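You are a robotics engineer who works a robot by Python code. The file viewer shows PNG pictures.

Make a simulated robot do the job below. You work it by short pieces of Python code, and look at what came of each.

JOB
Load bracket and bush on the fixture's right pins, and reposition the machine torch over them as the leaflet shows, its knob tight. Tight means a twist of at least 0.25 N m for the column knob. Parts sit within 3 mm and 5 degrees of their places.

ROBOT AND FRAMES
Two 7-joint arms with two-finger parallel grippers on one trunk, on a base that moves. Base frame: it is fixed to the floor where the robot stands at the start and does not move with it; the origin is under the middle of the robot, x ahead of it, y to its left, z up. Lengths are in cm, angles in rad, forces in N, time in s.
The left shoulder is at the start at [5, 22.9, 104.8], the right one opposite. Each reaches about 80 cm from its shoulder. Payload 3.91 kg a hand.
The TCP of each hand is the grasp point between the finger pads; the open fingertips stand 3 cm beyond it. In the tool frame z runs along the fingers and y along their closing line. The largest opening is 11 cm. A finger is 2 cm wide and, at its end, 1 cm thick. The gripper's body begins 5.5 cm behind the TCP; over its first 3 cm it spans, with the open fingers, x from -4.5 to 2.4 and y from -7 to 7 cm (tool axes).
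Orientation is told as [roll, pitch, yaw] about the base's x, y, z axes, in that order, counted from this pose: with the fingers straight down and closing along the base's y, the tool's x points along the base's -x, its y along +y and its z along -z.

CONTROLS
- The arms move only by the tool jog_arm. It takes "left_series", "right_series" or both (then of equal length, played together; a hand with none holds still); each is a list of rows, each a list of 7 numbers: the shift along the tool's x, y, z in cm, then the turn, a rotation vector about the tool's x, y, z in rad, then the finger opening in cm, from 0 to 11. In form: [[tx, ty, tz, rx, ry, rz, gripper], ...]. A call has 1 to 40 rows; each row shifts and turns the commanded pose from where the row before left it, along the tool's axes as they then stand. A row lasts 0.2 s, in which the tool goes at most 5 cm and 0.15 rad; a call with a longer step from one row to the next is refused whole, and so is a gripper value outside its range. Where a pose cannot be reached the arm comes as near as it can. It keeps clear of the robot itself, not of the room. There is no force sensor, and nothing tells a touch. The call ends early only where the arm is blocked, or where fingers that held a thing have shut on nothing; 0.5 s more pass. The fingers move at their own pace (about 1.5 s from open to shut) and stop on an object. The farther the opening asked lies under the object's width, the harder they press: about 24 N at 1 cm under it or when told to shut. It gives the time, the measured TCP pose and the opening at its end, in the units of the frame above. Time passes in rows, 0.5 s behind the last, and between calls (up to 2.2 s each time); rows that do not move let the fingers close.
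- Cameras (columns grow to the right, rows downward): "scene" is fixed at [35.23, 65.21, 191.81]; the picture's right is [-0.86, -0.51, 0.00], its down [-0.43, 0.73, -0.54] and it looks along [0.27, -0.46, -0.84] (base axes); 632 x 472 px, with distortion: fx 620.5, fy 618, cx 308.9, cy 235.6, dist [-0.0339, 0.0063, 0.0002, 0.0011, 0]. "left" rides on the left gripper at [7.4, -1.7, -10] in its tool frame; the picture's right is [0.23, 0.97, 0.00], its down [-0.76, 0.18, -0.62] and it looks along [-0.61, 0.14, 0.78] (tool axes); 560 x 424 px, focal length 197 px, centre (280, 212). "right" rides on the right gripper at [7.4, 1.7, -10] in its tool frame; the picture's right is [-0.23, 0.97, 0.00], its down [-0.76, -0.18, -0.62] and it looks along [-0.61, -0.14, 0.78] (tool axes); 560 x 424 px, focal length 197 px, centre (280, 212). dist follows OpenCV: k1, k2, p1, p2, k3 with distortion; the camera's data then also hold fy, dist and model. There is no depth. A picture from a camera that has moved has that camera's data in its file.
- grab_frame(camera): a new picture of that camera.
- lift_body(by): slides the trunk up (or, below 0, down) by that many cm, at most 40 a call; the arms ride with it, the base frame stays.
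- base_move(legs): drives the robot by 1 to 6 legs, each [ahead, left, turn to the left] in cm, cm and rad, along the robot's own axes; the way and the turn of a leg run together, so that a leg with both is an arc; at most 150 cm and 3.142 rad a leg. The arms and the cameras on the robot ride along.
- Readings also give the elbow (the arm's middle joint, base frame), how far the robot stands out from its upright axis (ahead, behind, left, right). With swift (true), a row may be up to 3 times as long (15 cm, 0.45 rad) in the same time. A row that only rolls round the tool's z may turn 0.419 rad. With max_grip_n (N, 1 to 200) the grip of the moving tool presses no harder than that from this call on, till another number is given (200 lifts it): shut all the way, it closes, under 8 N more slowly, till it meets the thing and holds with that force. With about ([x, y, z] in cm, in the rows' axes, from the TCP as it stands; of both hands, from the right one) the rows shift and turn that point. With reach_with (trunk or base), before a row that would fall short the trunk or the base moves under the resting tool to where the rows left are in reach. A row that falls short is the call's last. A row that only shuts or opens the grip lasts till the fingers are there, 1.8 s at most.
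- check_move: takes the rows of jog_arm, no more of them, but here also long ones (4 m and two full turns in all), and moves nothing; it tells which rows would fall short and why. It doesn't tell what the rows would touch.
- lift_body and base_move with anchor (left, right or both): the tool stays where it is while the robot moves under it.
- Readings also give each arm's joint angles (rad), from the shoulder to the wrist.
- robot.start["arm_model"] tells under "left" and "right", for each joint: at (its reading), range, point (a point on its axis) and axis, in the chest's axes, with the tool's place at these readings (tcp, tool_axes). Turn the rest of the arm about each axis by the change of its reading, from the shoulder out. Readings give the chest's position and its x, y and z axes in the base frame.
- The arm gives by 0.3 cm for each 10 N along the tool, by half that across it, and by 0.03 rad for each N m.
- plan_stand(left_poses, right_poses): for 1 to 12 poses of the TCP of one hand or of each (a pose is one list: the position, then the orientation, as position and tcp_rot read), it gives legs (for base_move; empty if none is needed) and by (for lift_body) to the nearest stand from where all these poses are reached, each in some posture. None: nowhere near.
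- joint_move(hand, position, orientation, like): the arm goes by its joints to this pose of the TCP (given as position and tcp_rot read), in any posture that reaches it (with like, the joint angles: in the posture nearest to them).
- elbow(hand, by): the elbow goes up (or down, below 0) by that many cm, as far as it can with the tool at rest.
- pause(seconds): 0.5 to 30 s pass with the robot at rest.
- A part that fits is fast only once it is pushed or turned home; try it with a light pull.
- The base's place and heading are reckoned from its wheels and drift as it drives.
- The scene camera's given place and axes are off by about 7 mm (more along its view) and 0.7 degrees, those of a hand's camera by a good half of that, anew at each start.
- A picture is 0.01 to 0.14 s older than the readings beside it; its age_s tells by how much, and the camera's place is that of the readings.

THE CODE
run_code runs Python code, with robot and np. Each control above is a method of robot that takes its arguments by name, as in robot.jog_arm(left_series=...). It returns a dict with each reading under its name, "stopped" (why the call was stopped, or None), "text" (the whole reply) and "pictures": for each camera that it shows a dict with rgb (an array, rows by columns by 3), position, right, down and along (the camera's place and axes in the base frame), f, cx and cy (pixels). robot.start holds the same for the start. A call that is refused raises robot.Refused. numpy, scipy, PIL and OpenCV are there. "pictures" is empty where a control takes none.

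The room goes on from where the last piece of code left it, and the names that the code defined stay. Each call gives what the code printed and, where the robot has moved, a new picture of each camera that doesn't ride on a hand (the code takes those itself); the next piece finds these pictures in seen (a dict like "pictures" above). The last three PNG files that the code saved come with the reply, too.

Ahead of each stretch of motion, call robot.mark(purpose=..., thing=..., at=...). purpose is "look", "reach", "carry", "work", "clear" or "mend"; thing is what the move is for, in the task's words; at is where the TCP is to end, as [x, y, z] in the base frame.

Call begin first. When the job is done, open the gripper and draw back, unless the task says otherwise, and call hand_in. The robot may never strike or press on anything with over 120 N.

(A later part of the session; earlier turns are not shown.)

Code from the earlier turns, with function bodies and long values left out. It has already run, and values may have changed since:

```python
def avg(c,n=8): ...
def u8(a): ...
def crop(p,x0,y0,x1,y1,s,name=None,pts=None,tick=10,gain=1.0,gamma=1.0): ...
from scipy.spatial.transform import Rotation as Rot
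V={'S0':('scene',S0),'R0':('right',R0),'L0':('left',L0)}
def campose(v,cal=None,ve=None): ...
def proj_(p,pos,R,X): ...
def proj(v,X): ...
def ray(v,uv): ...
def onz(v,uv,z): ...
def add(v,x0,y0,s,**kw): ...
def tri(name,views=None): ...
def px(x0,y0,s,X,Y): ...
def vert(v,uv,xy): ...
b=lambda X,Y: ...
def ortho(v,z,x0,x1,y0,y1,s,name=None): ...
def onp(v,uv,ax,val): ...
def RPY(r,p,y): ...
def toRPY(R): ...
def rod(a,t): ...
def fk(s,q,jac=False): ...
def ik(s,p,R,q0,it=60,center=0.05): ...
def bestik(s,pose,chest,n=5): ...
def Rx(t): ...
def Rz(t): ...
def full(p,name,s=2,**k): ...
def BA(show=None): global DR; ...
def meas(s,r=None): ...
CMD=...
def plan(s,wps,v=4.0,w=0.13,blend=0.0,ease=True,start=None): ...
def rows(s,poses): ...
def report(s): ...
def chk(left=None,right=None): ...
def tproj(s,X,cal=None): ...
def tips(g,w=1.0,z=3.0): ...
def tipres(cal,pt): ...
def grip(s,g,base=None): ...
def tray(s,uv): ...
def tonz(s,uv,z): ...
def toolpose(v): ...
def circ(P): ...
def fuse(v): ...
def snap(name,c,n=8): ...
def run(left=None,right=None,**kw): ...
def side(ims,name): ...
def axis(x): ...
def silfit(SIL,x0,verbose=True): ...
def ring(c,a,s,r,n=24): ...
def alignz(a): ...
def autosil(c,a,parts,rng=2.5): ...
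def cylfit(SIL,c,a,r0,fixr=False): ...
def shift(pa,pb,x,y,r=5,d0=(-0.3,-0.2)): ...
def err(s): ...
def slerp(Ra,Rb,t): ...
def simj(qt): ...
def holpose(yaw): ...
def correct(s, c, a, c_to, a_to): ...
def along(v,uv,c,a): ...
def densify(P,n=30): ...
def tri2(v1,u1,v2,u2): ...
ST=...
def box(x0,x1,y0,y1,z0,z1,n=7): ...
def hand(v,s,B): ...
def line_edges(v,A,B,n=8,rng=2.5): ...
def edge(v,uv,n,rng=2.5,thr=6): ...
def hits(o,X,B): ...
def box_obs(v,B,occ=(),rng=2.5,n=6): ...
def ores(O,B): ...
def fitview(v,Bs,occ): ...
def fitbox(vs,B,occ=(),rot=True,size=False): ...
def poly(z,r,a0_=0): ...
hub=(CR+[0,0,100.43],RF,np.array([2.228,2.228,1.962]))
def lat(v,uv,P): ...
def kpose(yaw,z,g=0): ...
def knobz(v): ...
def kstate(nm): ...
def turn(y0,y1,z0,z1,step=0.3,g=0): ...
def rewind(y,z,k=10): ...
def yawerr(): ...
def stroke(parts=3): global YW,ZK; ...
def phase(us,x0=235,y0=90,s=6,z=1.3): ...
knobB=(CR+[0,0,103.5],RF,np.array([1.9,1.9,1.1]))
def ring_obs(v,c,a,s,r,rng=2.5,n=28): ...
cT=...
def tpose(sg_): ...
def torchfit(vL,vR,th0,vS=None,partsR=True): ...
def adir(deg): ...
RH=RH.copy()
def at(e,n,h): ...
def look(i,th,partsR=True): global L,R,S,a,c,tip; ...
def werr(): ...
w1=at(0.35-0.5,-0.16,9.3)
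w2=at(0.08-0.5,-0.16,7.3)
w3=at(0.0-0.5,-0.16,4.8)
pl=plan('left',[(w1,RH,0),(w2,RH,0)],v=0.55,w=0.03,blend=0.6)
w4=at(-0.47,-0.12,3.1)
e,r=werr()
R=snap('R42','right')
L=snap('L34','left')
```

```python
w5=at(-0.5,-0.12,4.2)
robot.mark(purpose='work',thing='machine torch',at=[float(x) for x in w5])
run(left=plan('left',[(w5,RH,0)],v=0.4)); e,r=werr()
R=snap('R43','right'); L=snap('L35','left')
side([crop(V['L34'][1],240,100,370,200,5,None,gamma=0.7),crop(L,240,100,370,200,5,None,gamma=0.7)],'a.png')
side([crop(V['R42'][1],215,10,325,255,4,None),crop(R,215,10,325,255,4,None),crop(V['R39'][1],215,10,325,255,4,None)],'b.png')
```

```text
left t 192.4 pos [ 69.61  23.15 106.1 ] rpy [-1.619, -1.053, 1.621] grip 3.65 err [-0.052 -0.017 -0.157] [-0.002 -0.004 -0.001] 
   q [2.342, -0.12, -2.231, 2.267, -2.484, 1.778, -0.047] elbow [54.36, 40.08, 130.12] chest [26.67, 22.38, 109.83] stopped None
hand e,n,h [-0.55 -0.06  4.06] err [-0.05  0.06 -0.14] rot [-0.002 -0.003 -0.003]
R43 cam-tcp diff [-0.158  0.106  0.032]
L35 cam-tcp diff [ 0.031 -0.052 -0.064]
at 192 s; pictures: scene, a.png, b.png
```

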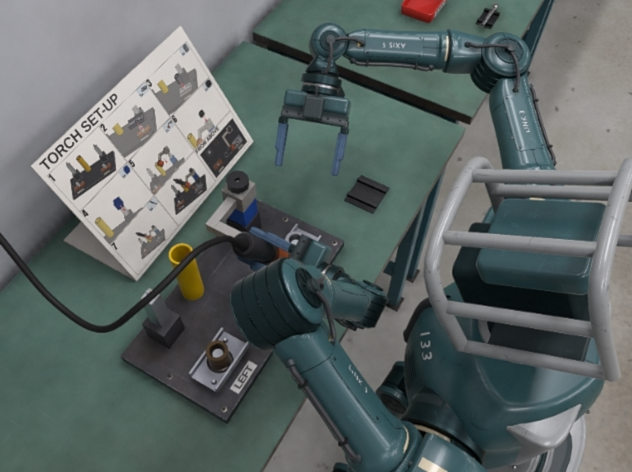

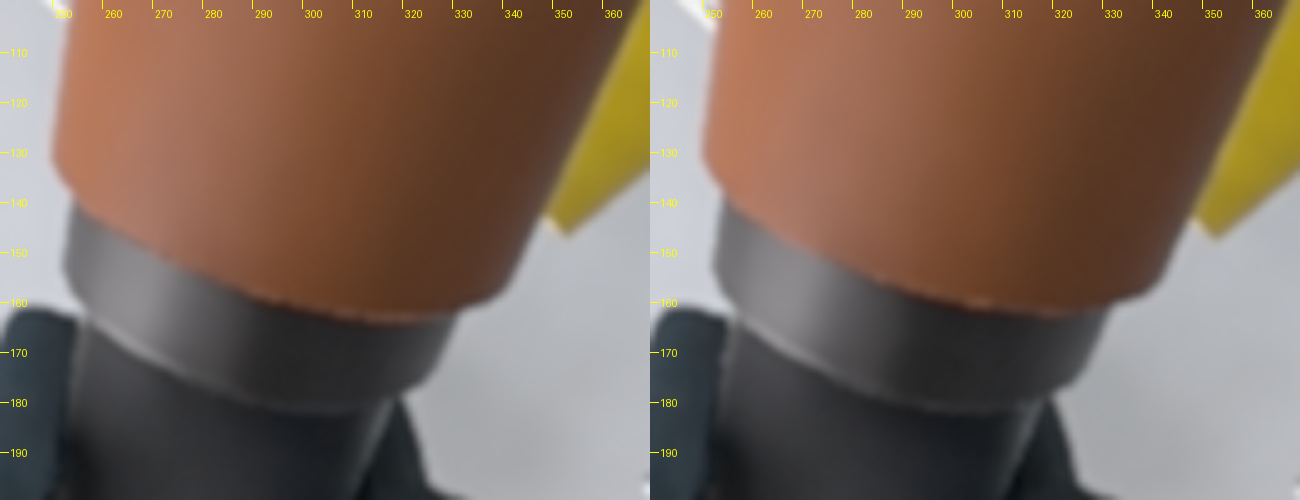

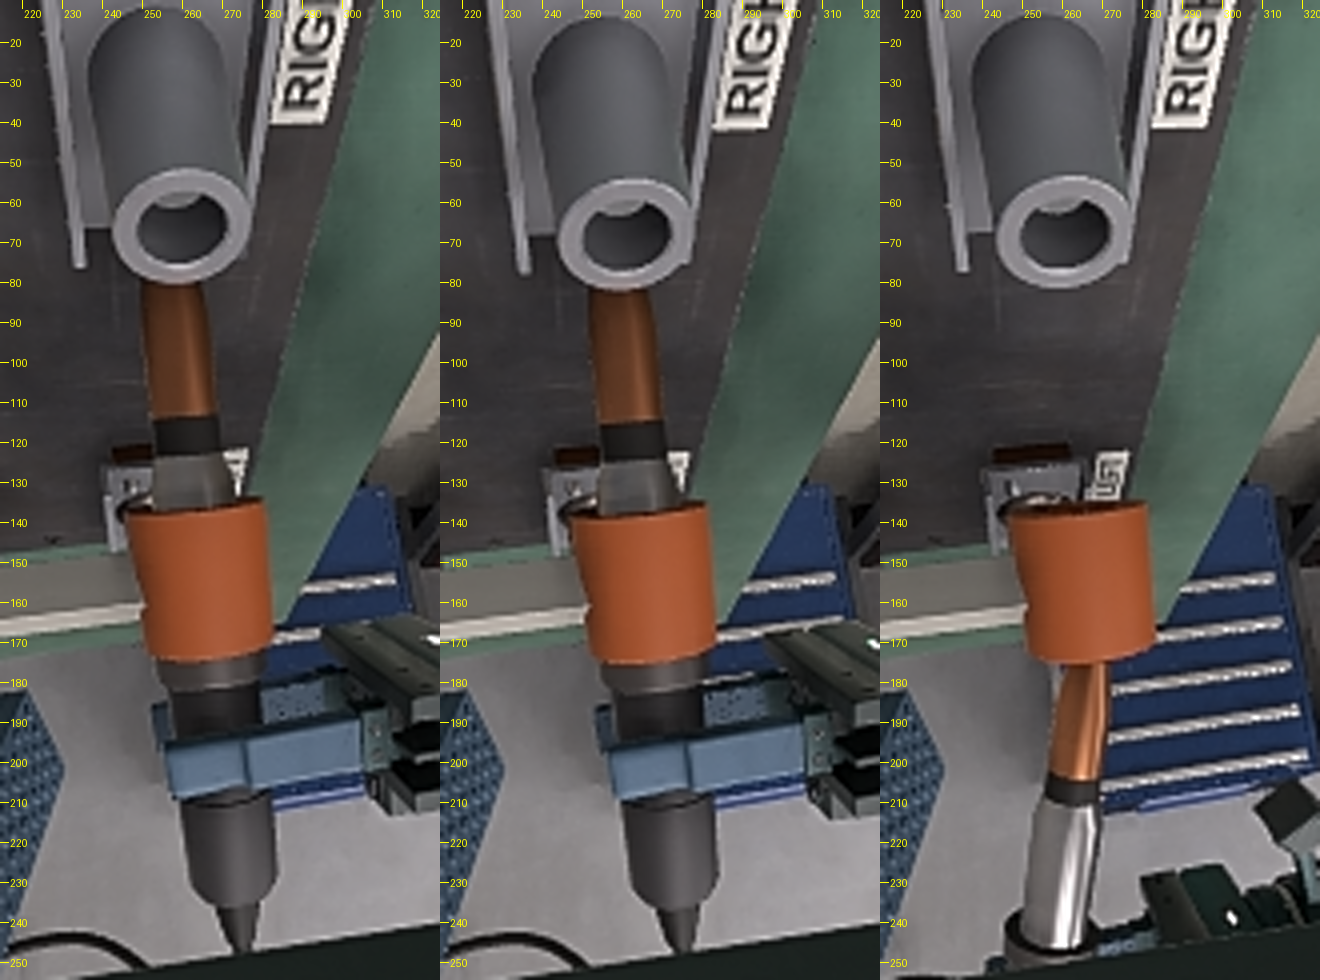

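```python
w6=at(-0.53,-0.1,3.9)
out1=at(-7.0,-0.1,4.2)
for tgt,Rr in [((60,34,112),RH),((59,36,112),Rot.from_rotvec([0,0,-0.3]).as_matrix()@RH),((58,38,112),Rot.from_rotvec([0,0,-0.4]).as_matrix()@RH)]:
    pl=plan('left',[(out1,RH,7),(np.array(tgt,float),Rr,7)],v=1.8,w=0.06,blend=0.6,start=(w6,RH,7))
    chk(left=[(w6,RH,0),(w6,RH,7)]+pl)
pR,RR,gR=CMD['right']
print('knobB',knobB,'hub',hub)
for sgn in (1,-1):
    ft=pR+3*RR[:,2]+sgn*5*RR[:,1]; print(ft, np.linalg.norm(ft-knobB[0]), np.linalg.norm(ft-cT))
```

```text
15 rows: left hand would fall short: row 8, 9, 10, 11, 12, 13, 14, 15 (row 8: the arm would meet the robot's body; short by 1.6 cm and 0.0 rad; the last pose is in reach with the trunk moved by -30.0 cm; with reach_with the robot looks for a place from which the rows are in reach)
16 rows: left hand would fall short: row 8, 9, 10, 11, 12, 13, 14, 15, 16 (row 8: the arm would meet the robot's body; short by 1.7 cm and 0.035 rad; the last pose is in reach with the trunk moved by -20.0 cm; with reach_with the robot looks for a place from which the rows are in reach)
17 rows: left hand would fall short: row 8, 9, 10, 11, 12, 13, 14, 15, 16, 17 (row 8: the arm would meet the robot's body; short by 1.7 cm and 0.035 rad; the last pose is in reach with the trunk moved by -20.0 cm; with reach_with the robot looks for a place from which the rows are in reach)
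knobB (array([ 82.25,  11.98, 103.5 ]), array([[ 1.   , -0.015,  0.   ],
       [ 0.015,  1.   ,  0.   ],
       [ 0.   ,  0.   ,  1.   ]]), array([1.9, 1.9, 1.1])) hub (array([ 82.25,  11.98, 100.43]), array([[ 1.   , -0.015,  0.   ],
       [ 0.015,  1.   ,  0.   ],
       [ 0.   ,  0.   ,  1.   ]]), array([2.228, 2.228, 1.962]))
[ 66.549   4.608 108.02 ] 17.92449422547986 17.48821112978579
[ 76.065   7.681 108.02 ] 8.784004897730563 15.565453093550973
at 192 s; pictures: scene
```

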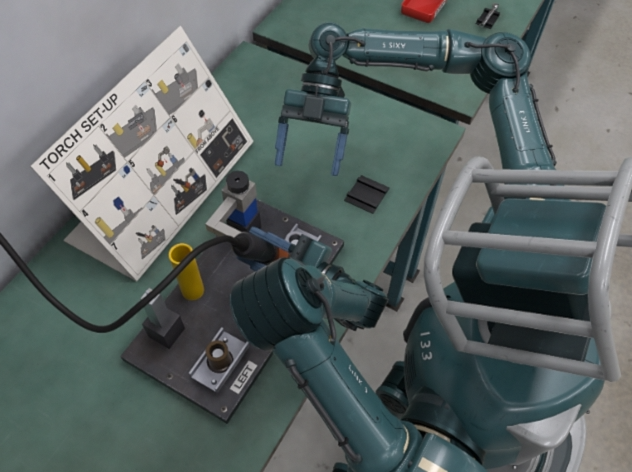

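```python
robot.mark(purpose='clear',thing='machine torch',at=[float(x) for x in (w6-15*np.array([1,0,0]))])
run(left=[(w6,RH,0),(w6,RH,8.0)]); werr()
print(ST['text'] if 'text' in ST else ST)
R=snap('R44','right'); L=snap('L36','left')
side([crop(V['L34'][1],240,100,370,200,5,None,gamma=0.7),crop(L,240,100,370,200,5,None,gamma=0.7)],'a.png')
full(R,'b.png')
```

```text
left t 194.1 pos [ 69.44  23.09 105.98] rpy [-1.606, -1.051, 1.606] grip 7.94 err [-0.195  0.056 -0.007] [-0.005  0.002 -0.005] 
   q [2.337, -0.122, -2.229, 2.264, -2.484, 1.777, -0.045] elbow [54.74, 39.79, 130.08] chest [26.7, 22.51, 109.93] stopped None
hand e,n,h [-0.72 -0.05  3.92] err [-0.19  0.05  0.02] rot [-0.005  0.004 -0.003]
time: 194.1
left_position: [69.44, 23.09, 105.98]
left_tcp_rot: [-1.606, -1.051, 1.606]
left_grip_width: 7.94
left_joint angles: [2.337, -0.122, -2.229, 2.264, -2.484, 1.777, -0.045]
left_elbow: [54.74, 39.79, 130.08]
right_position: [71.89, 3.98, 109.8]
right_tcp_rot: [-0.001, -0.847, 1.881]
right_grip_width: 8.94
right_joint angles: [2.072, 0.906, -1.906, 1.503, -0.452, 1.449, 1.801]
right_elbow: [50.11, -23.93, 119.03]
left joints allow a turn about the tool's z of: [1.222, -3.491]
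trunk travel left (down, up): [-31.8, 18.5]
robot x, y, heading: [26.68, 22.55, -0.002]
stands out: [54.9, 29.5, 29.5, 52.9]
chest position: [26.7, 22.51, 109.93]
chest axes: [[1.0, -0.0018, 0.0], [0.0018, 1.0, 0.0001], [0.0, -0.0001, 1.0]]
R44 cam-tcp diff [ 0.092 -0.015  0.139]
L36 cam-tcp diff [ 0.137 -0.016 -0.068]
at 194 s; pictures: scene, a.png, b.png
```

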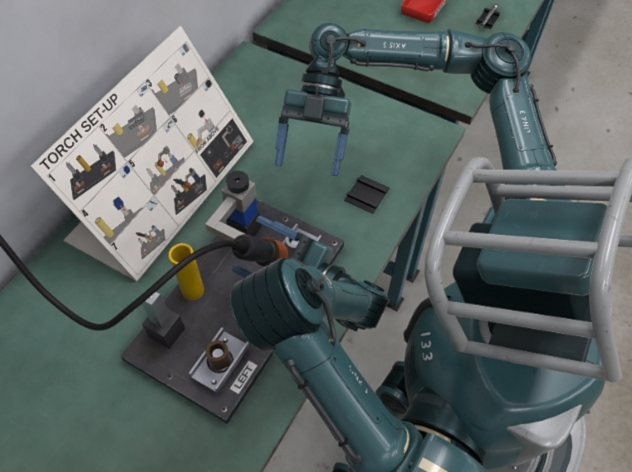

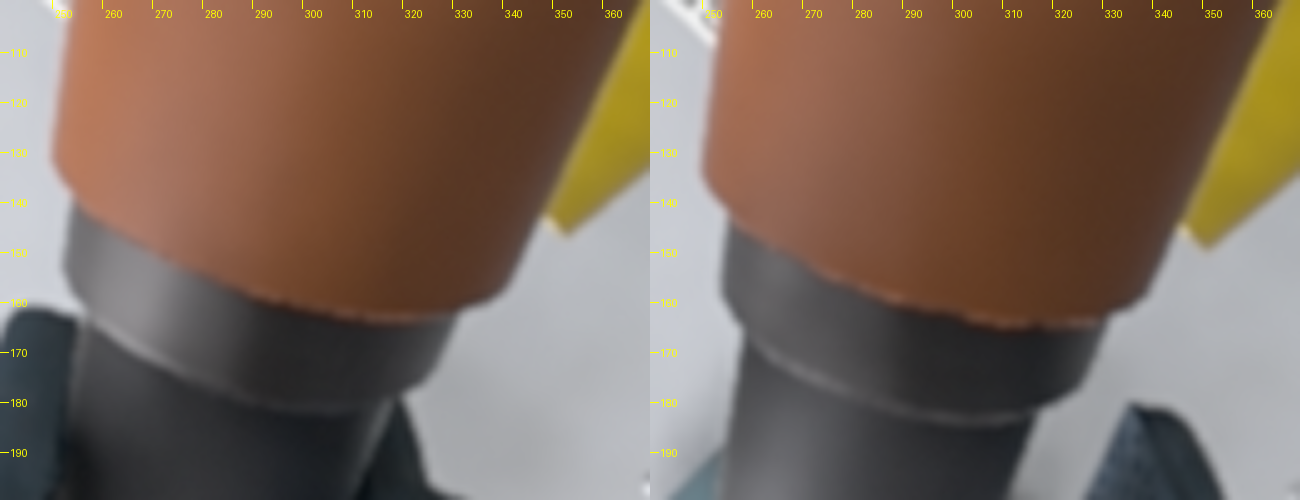

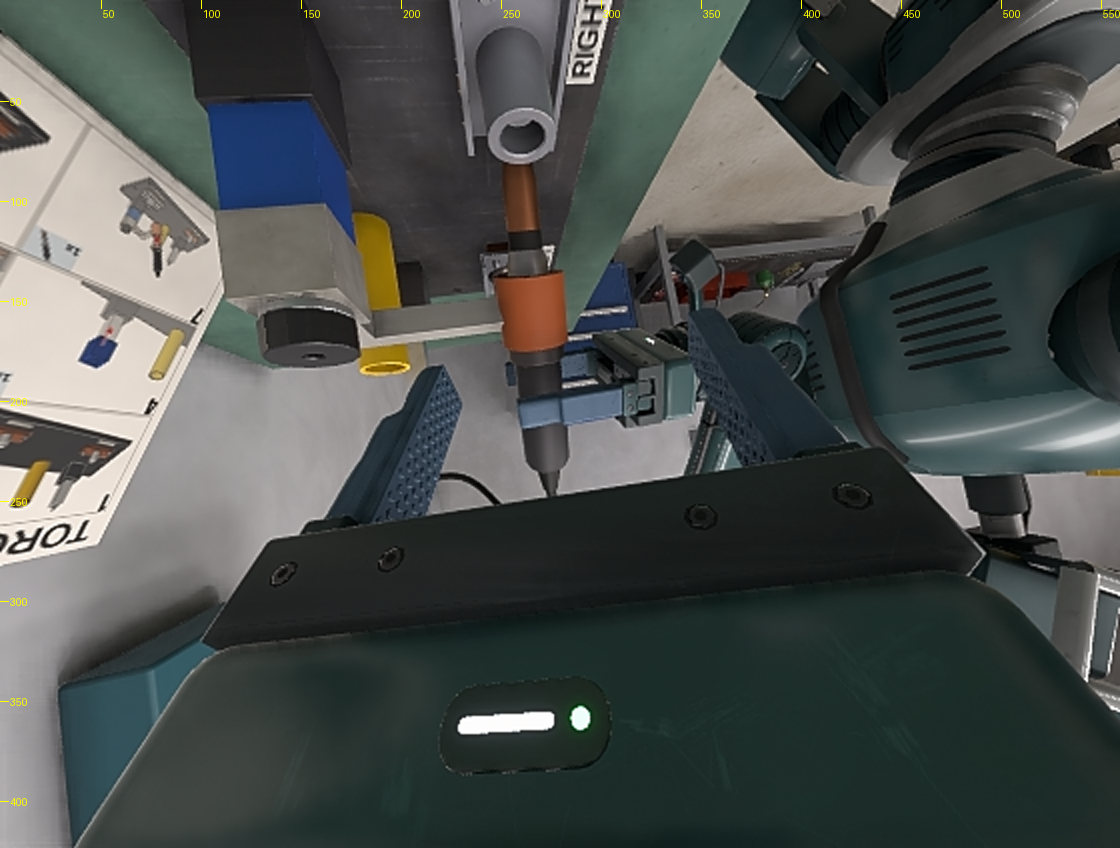

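```python
robot.mark(purpose='clear',thing='machine torch',at=[float(x) for x in (w6-16*np.array([1,0,0]))])
r_=robot.base_move(legs=[[-16,0,0]]); print(r_['text'],r_['stopped'])
Lf=robot.grab_frame(camera='left')['pictures']['left']; Rf=robot.grab_frame(camera='right')['pictures']['right']; Sf=robot.grab_frame(camera='scene')['pictures']['scene']
full(Lf,'a.png'); full(Rf,'b.png'); crop(Sf,20,20,400,440,3,'c.png',tick=50)
```

```text
time: 195.8
left_position: [53.72, 23.35, 106.02]
left_tcp_rot: [-1.607, -1.051, 1.609]
left_grip_width: 7.94
left_joint angles: [2.337, -0.12, -2.229, 2.265, -2.485, 1.775, -0.045]
left_elbow: [38.89, 40.15, 130.08]
right_position: [56.13, 4.3, 109.86]
right_tcp_rot: [-0.002, -0.847, 1.883]
right_grip_width: 8.94
right_joint angles: [2.072, 0.906, -1.906, 1.503, -0.452, 1.449, 1.801]
right_elbow: [34.53, -23.36, 119.16]
trunk travel left (down, up): [-31.8, 18.5]
robot x, y, heading: [10.82, 22.59, -0.005]
stands out: [54.9, 29.5, 29.5, 52.9]
chest position: [10.8, 22.65, 109.79]
chest axes: [[1.0, -0.0009, 0.0004], [0.0009, 1.0, 0.0], [-0.0004, 0.0, 1.0]] None
at 196 s; pictures: scene, a.png, b.png, c.png
```

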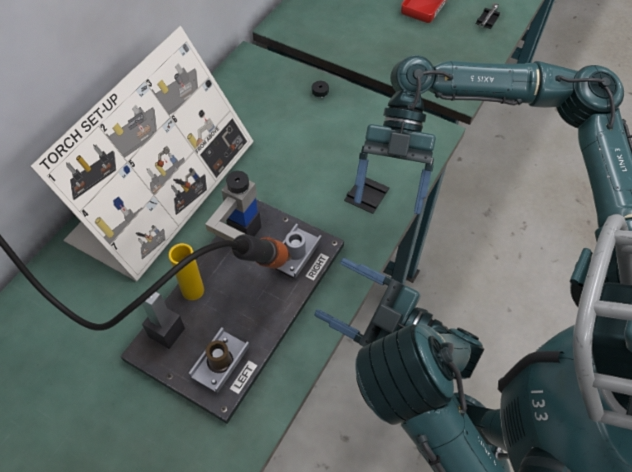

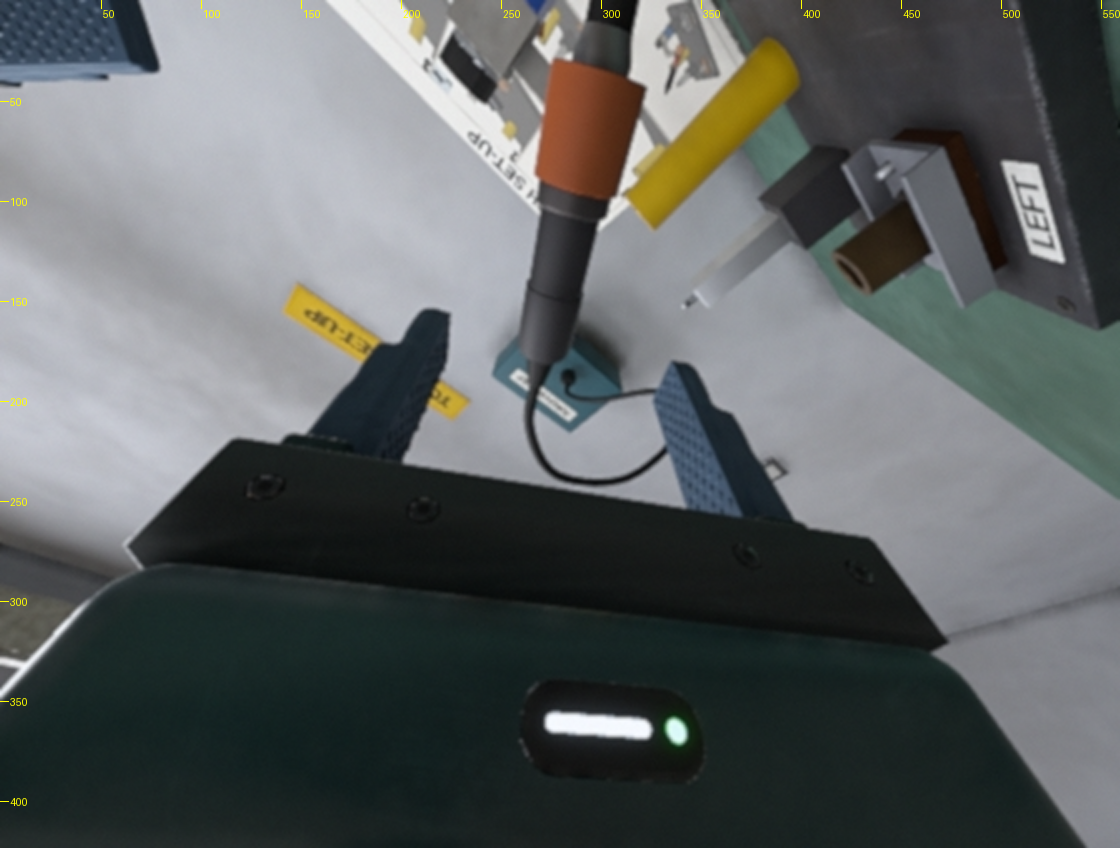

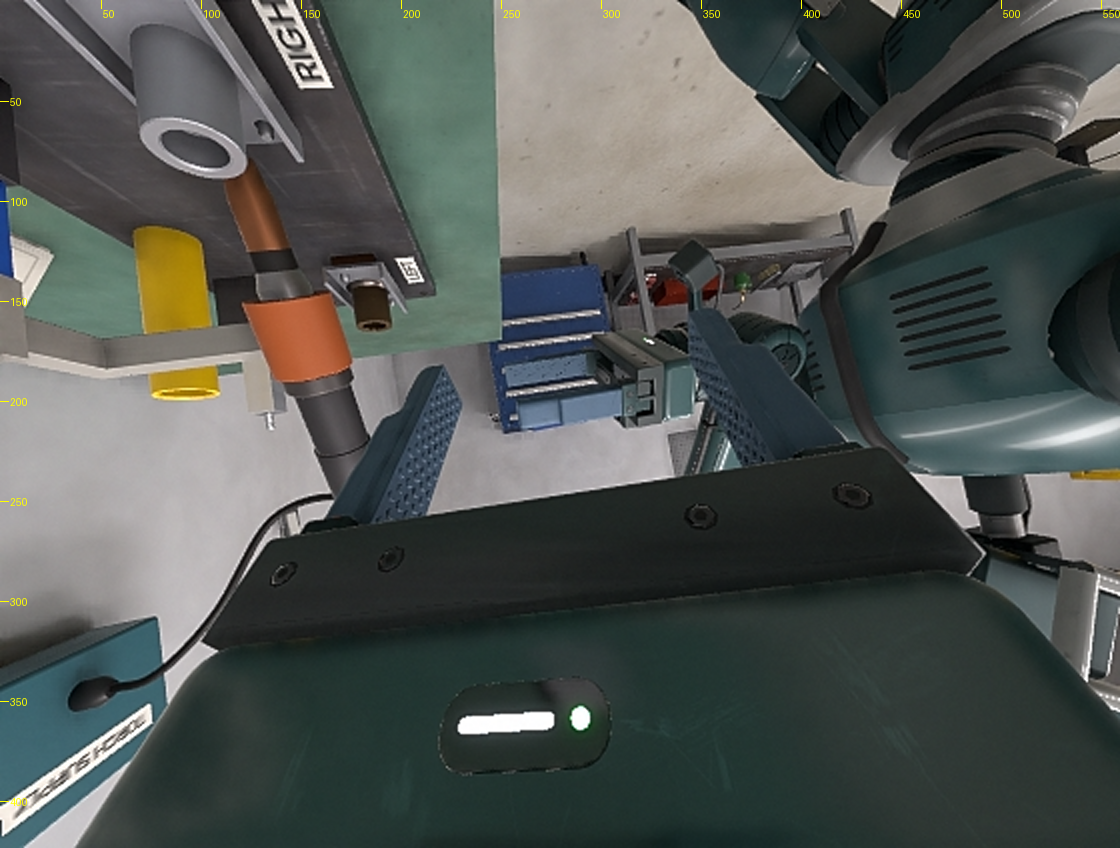

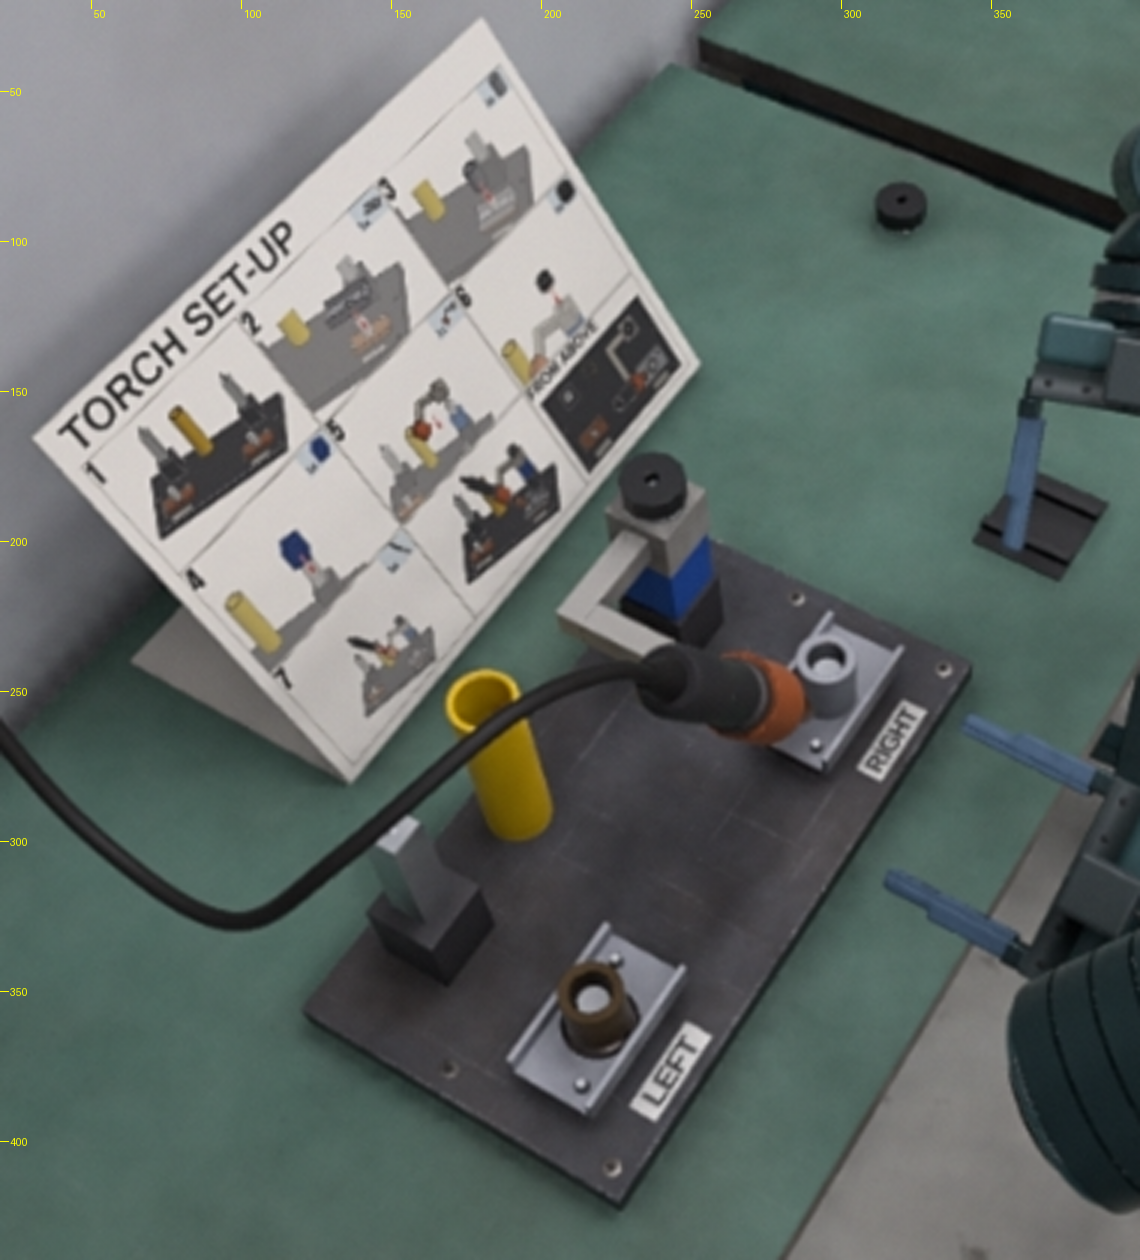

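```python
S0=robot.start['pictures']['scene']
side([crop(S0,0,0,520,440,1.6,None,tick=50),crop(Sf,0,0,520,440,1.6,None,tick=50)],'a.png')
side([crop(Rf,100,130,200,230,6,None),crop(Lf,250,30,350,130,6,None)],'b.png')
```

```text
at 196 s; pictures: a.png, b.png
```

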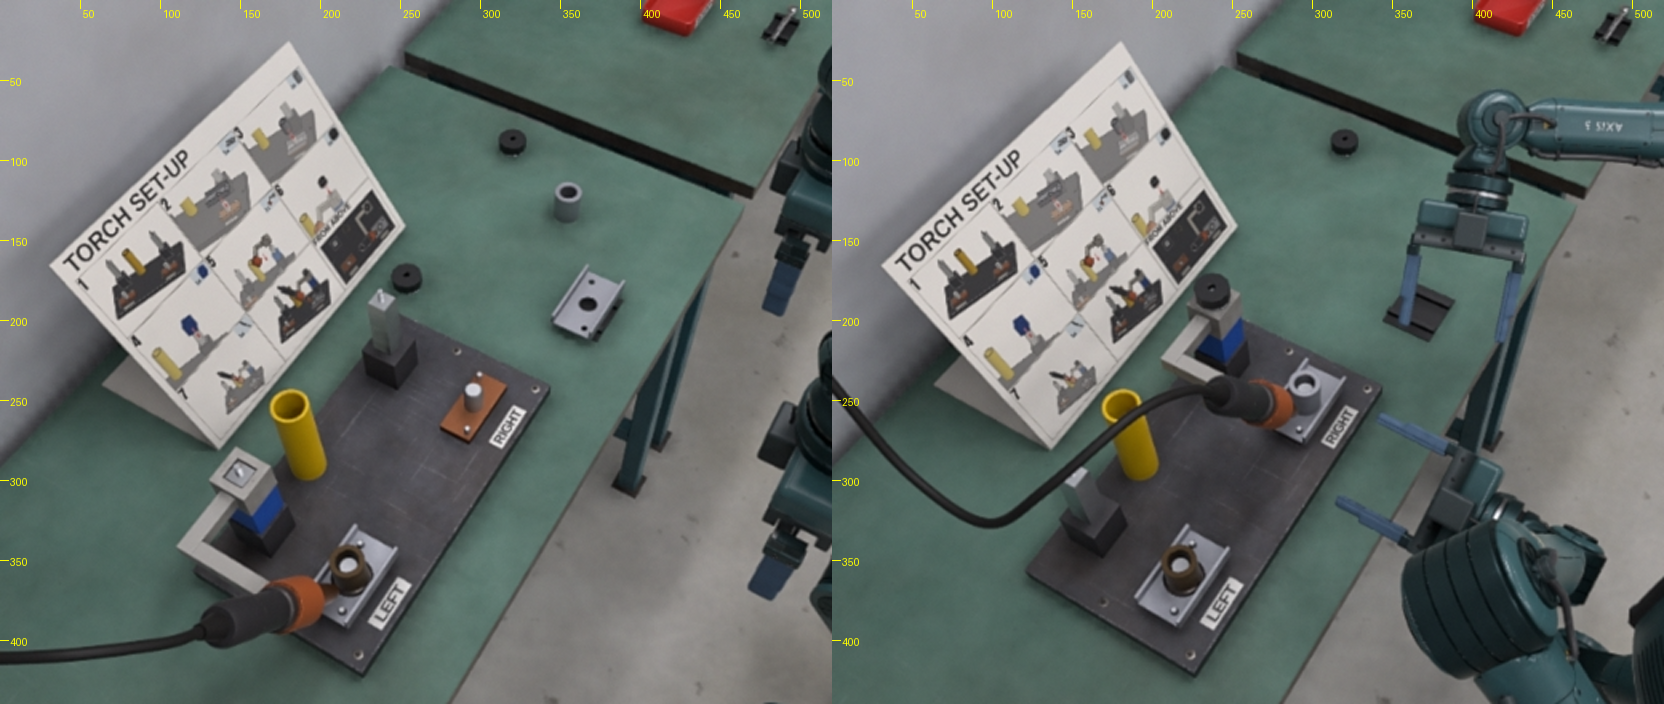

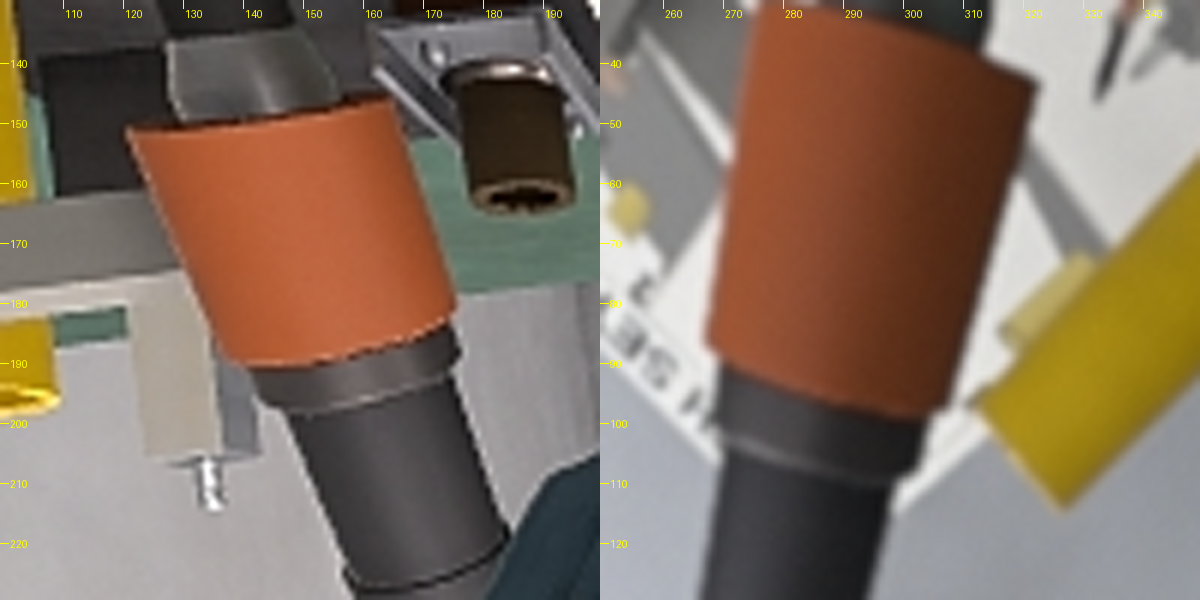

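Request:
hand_in()

```text
Handed in.
```

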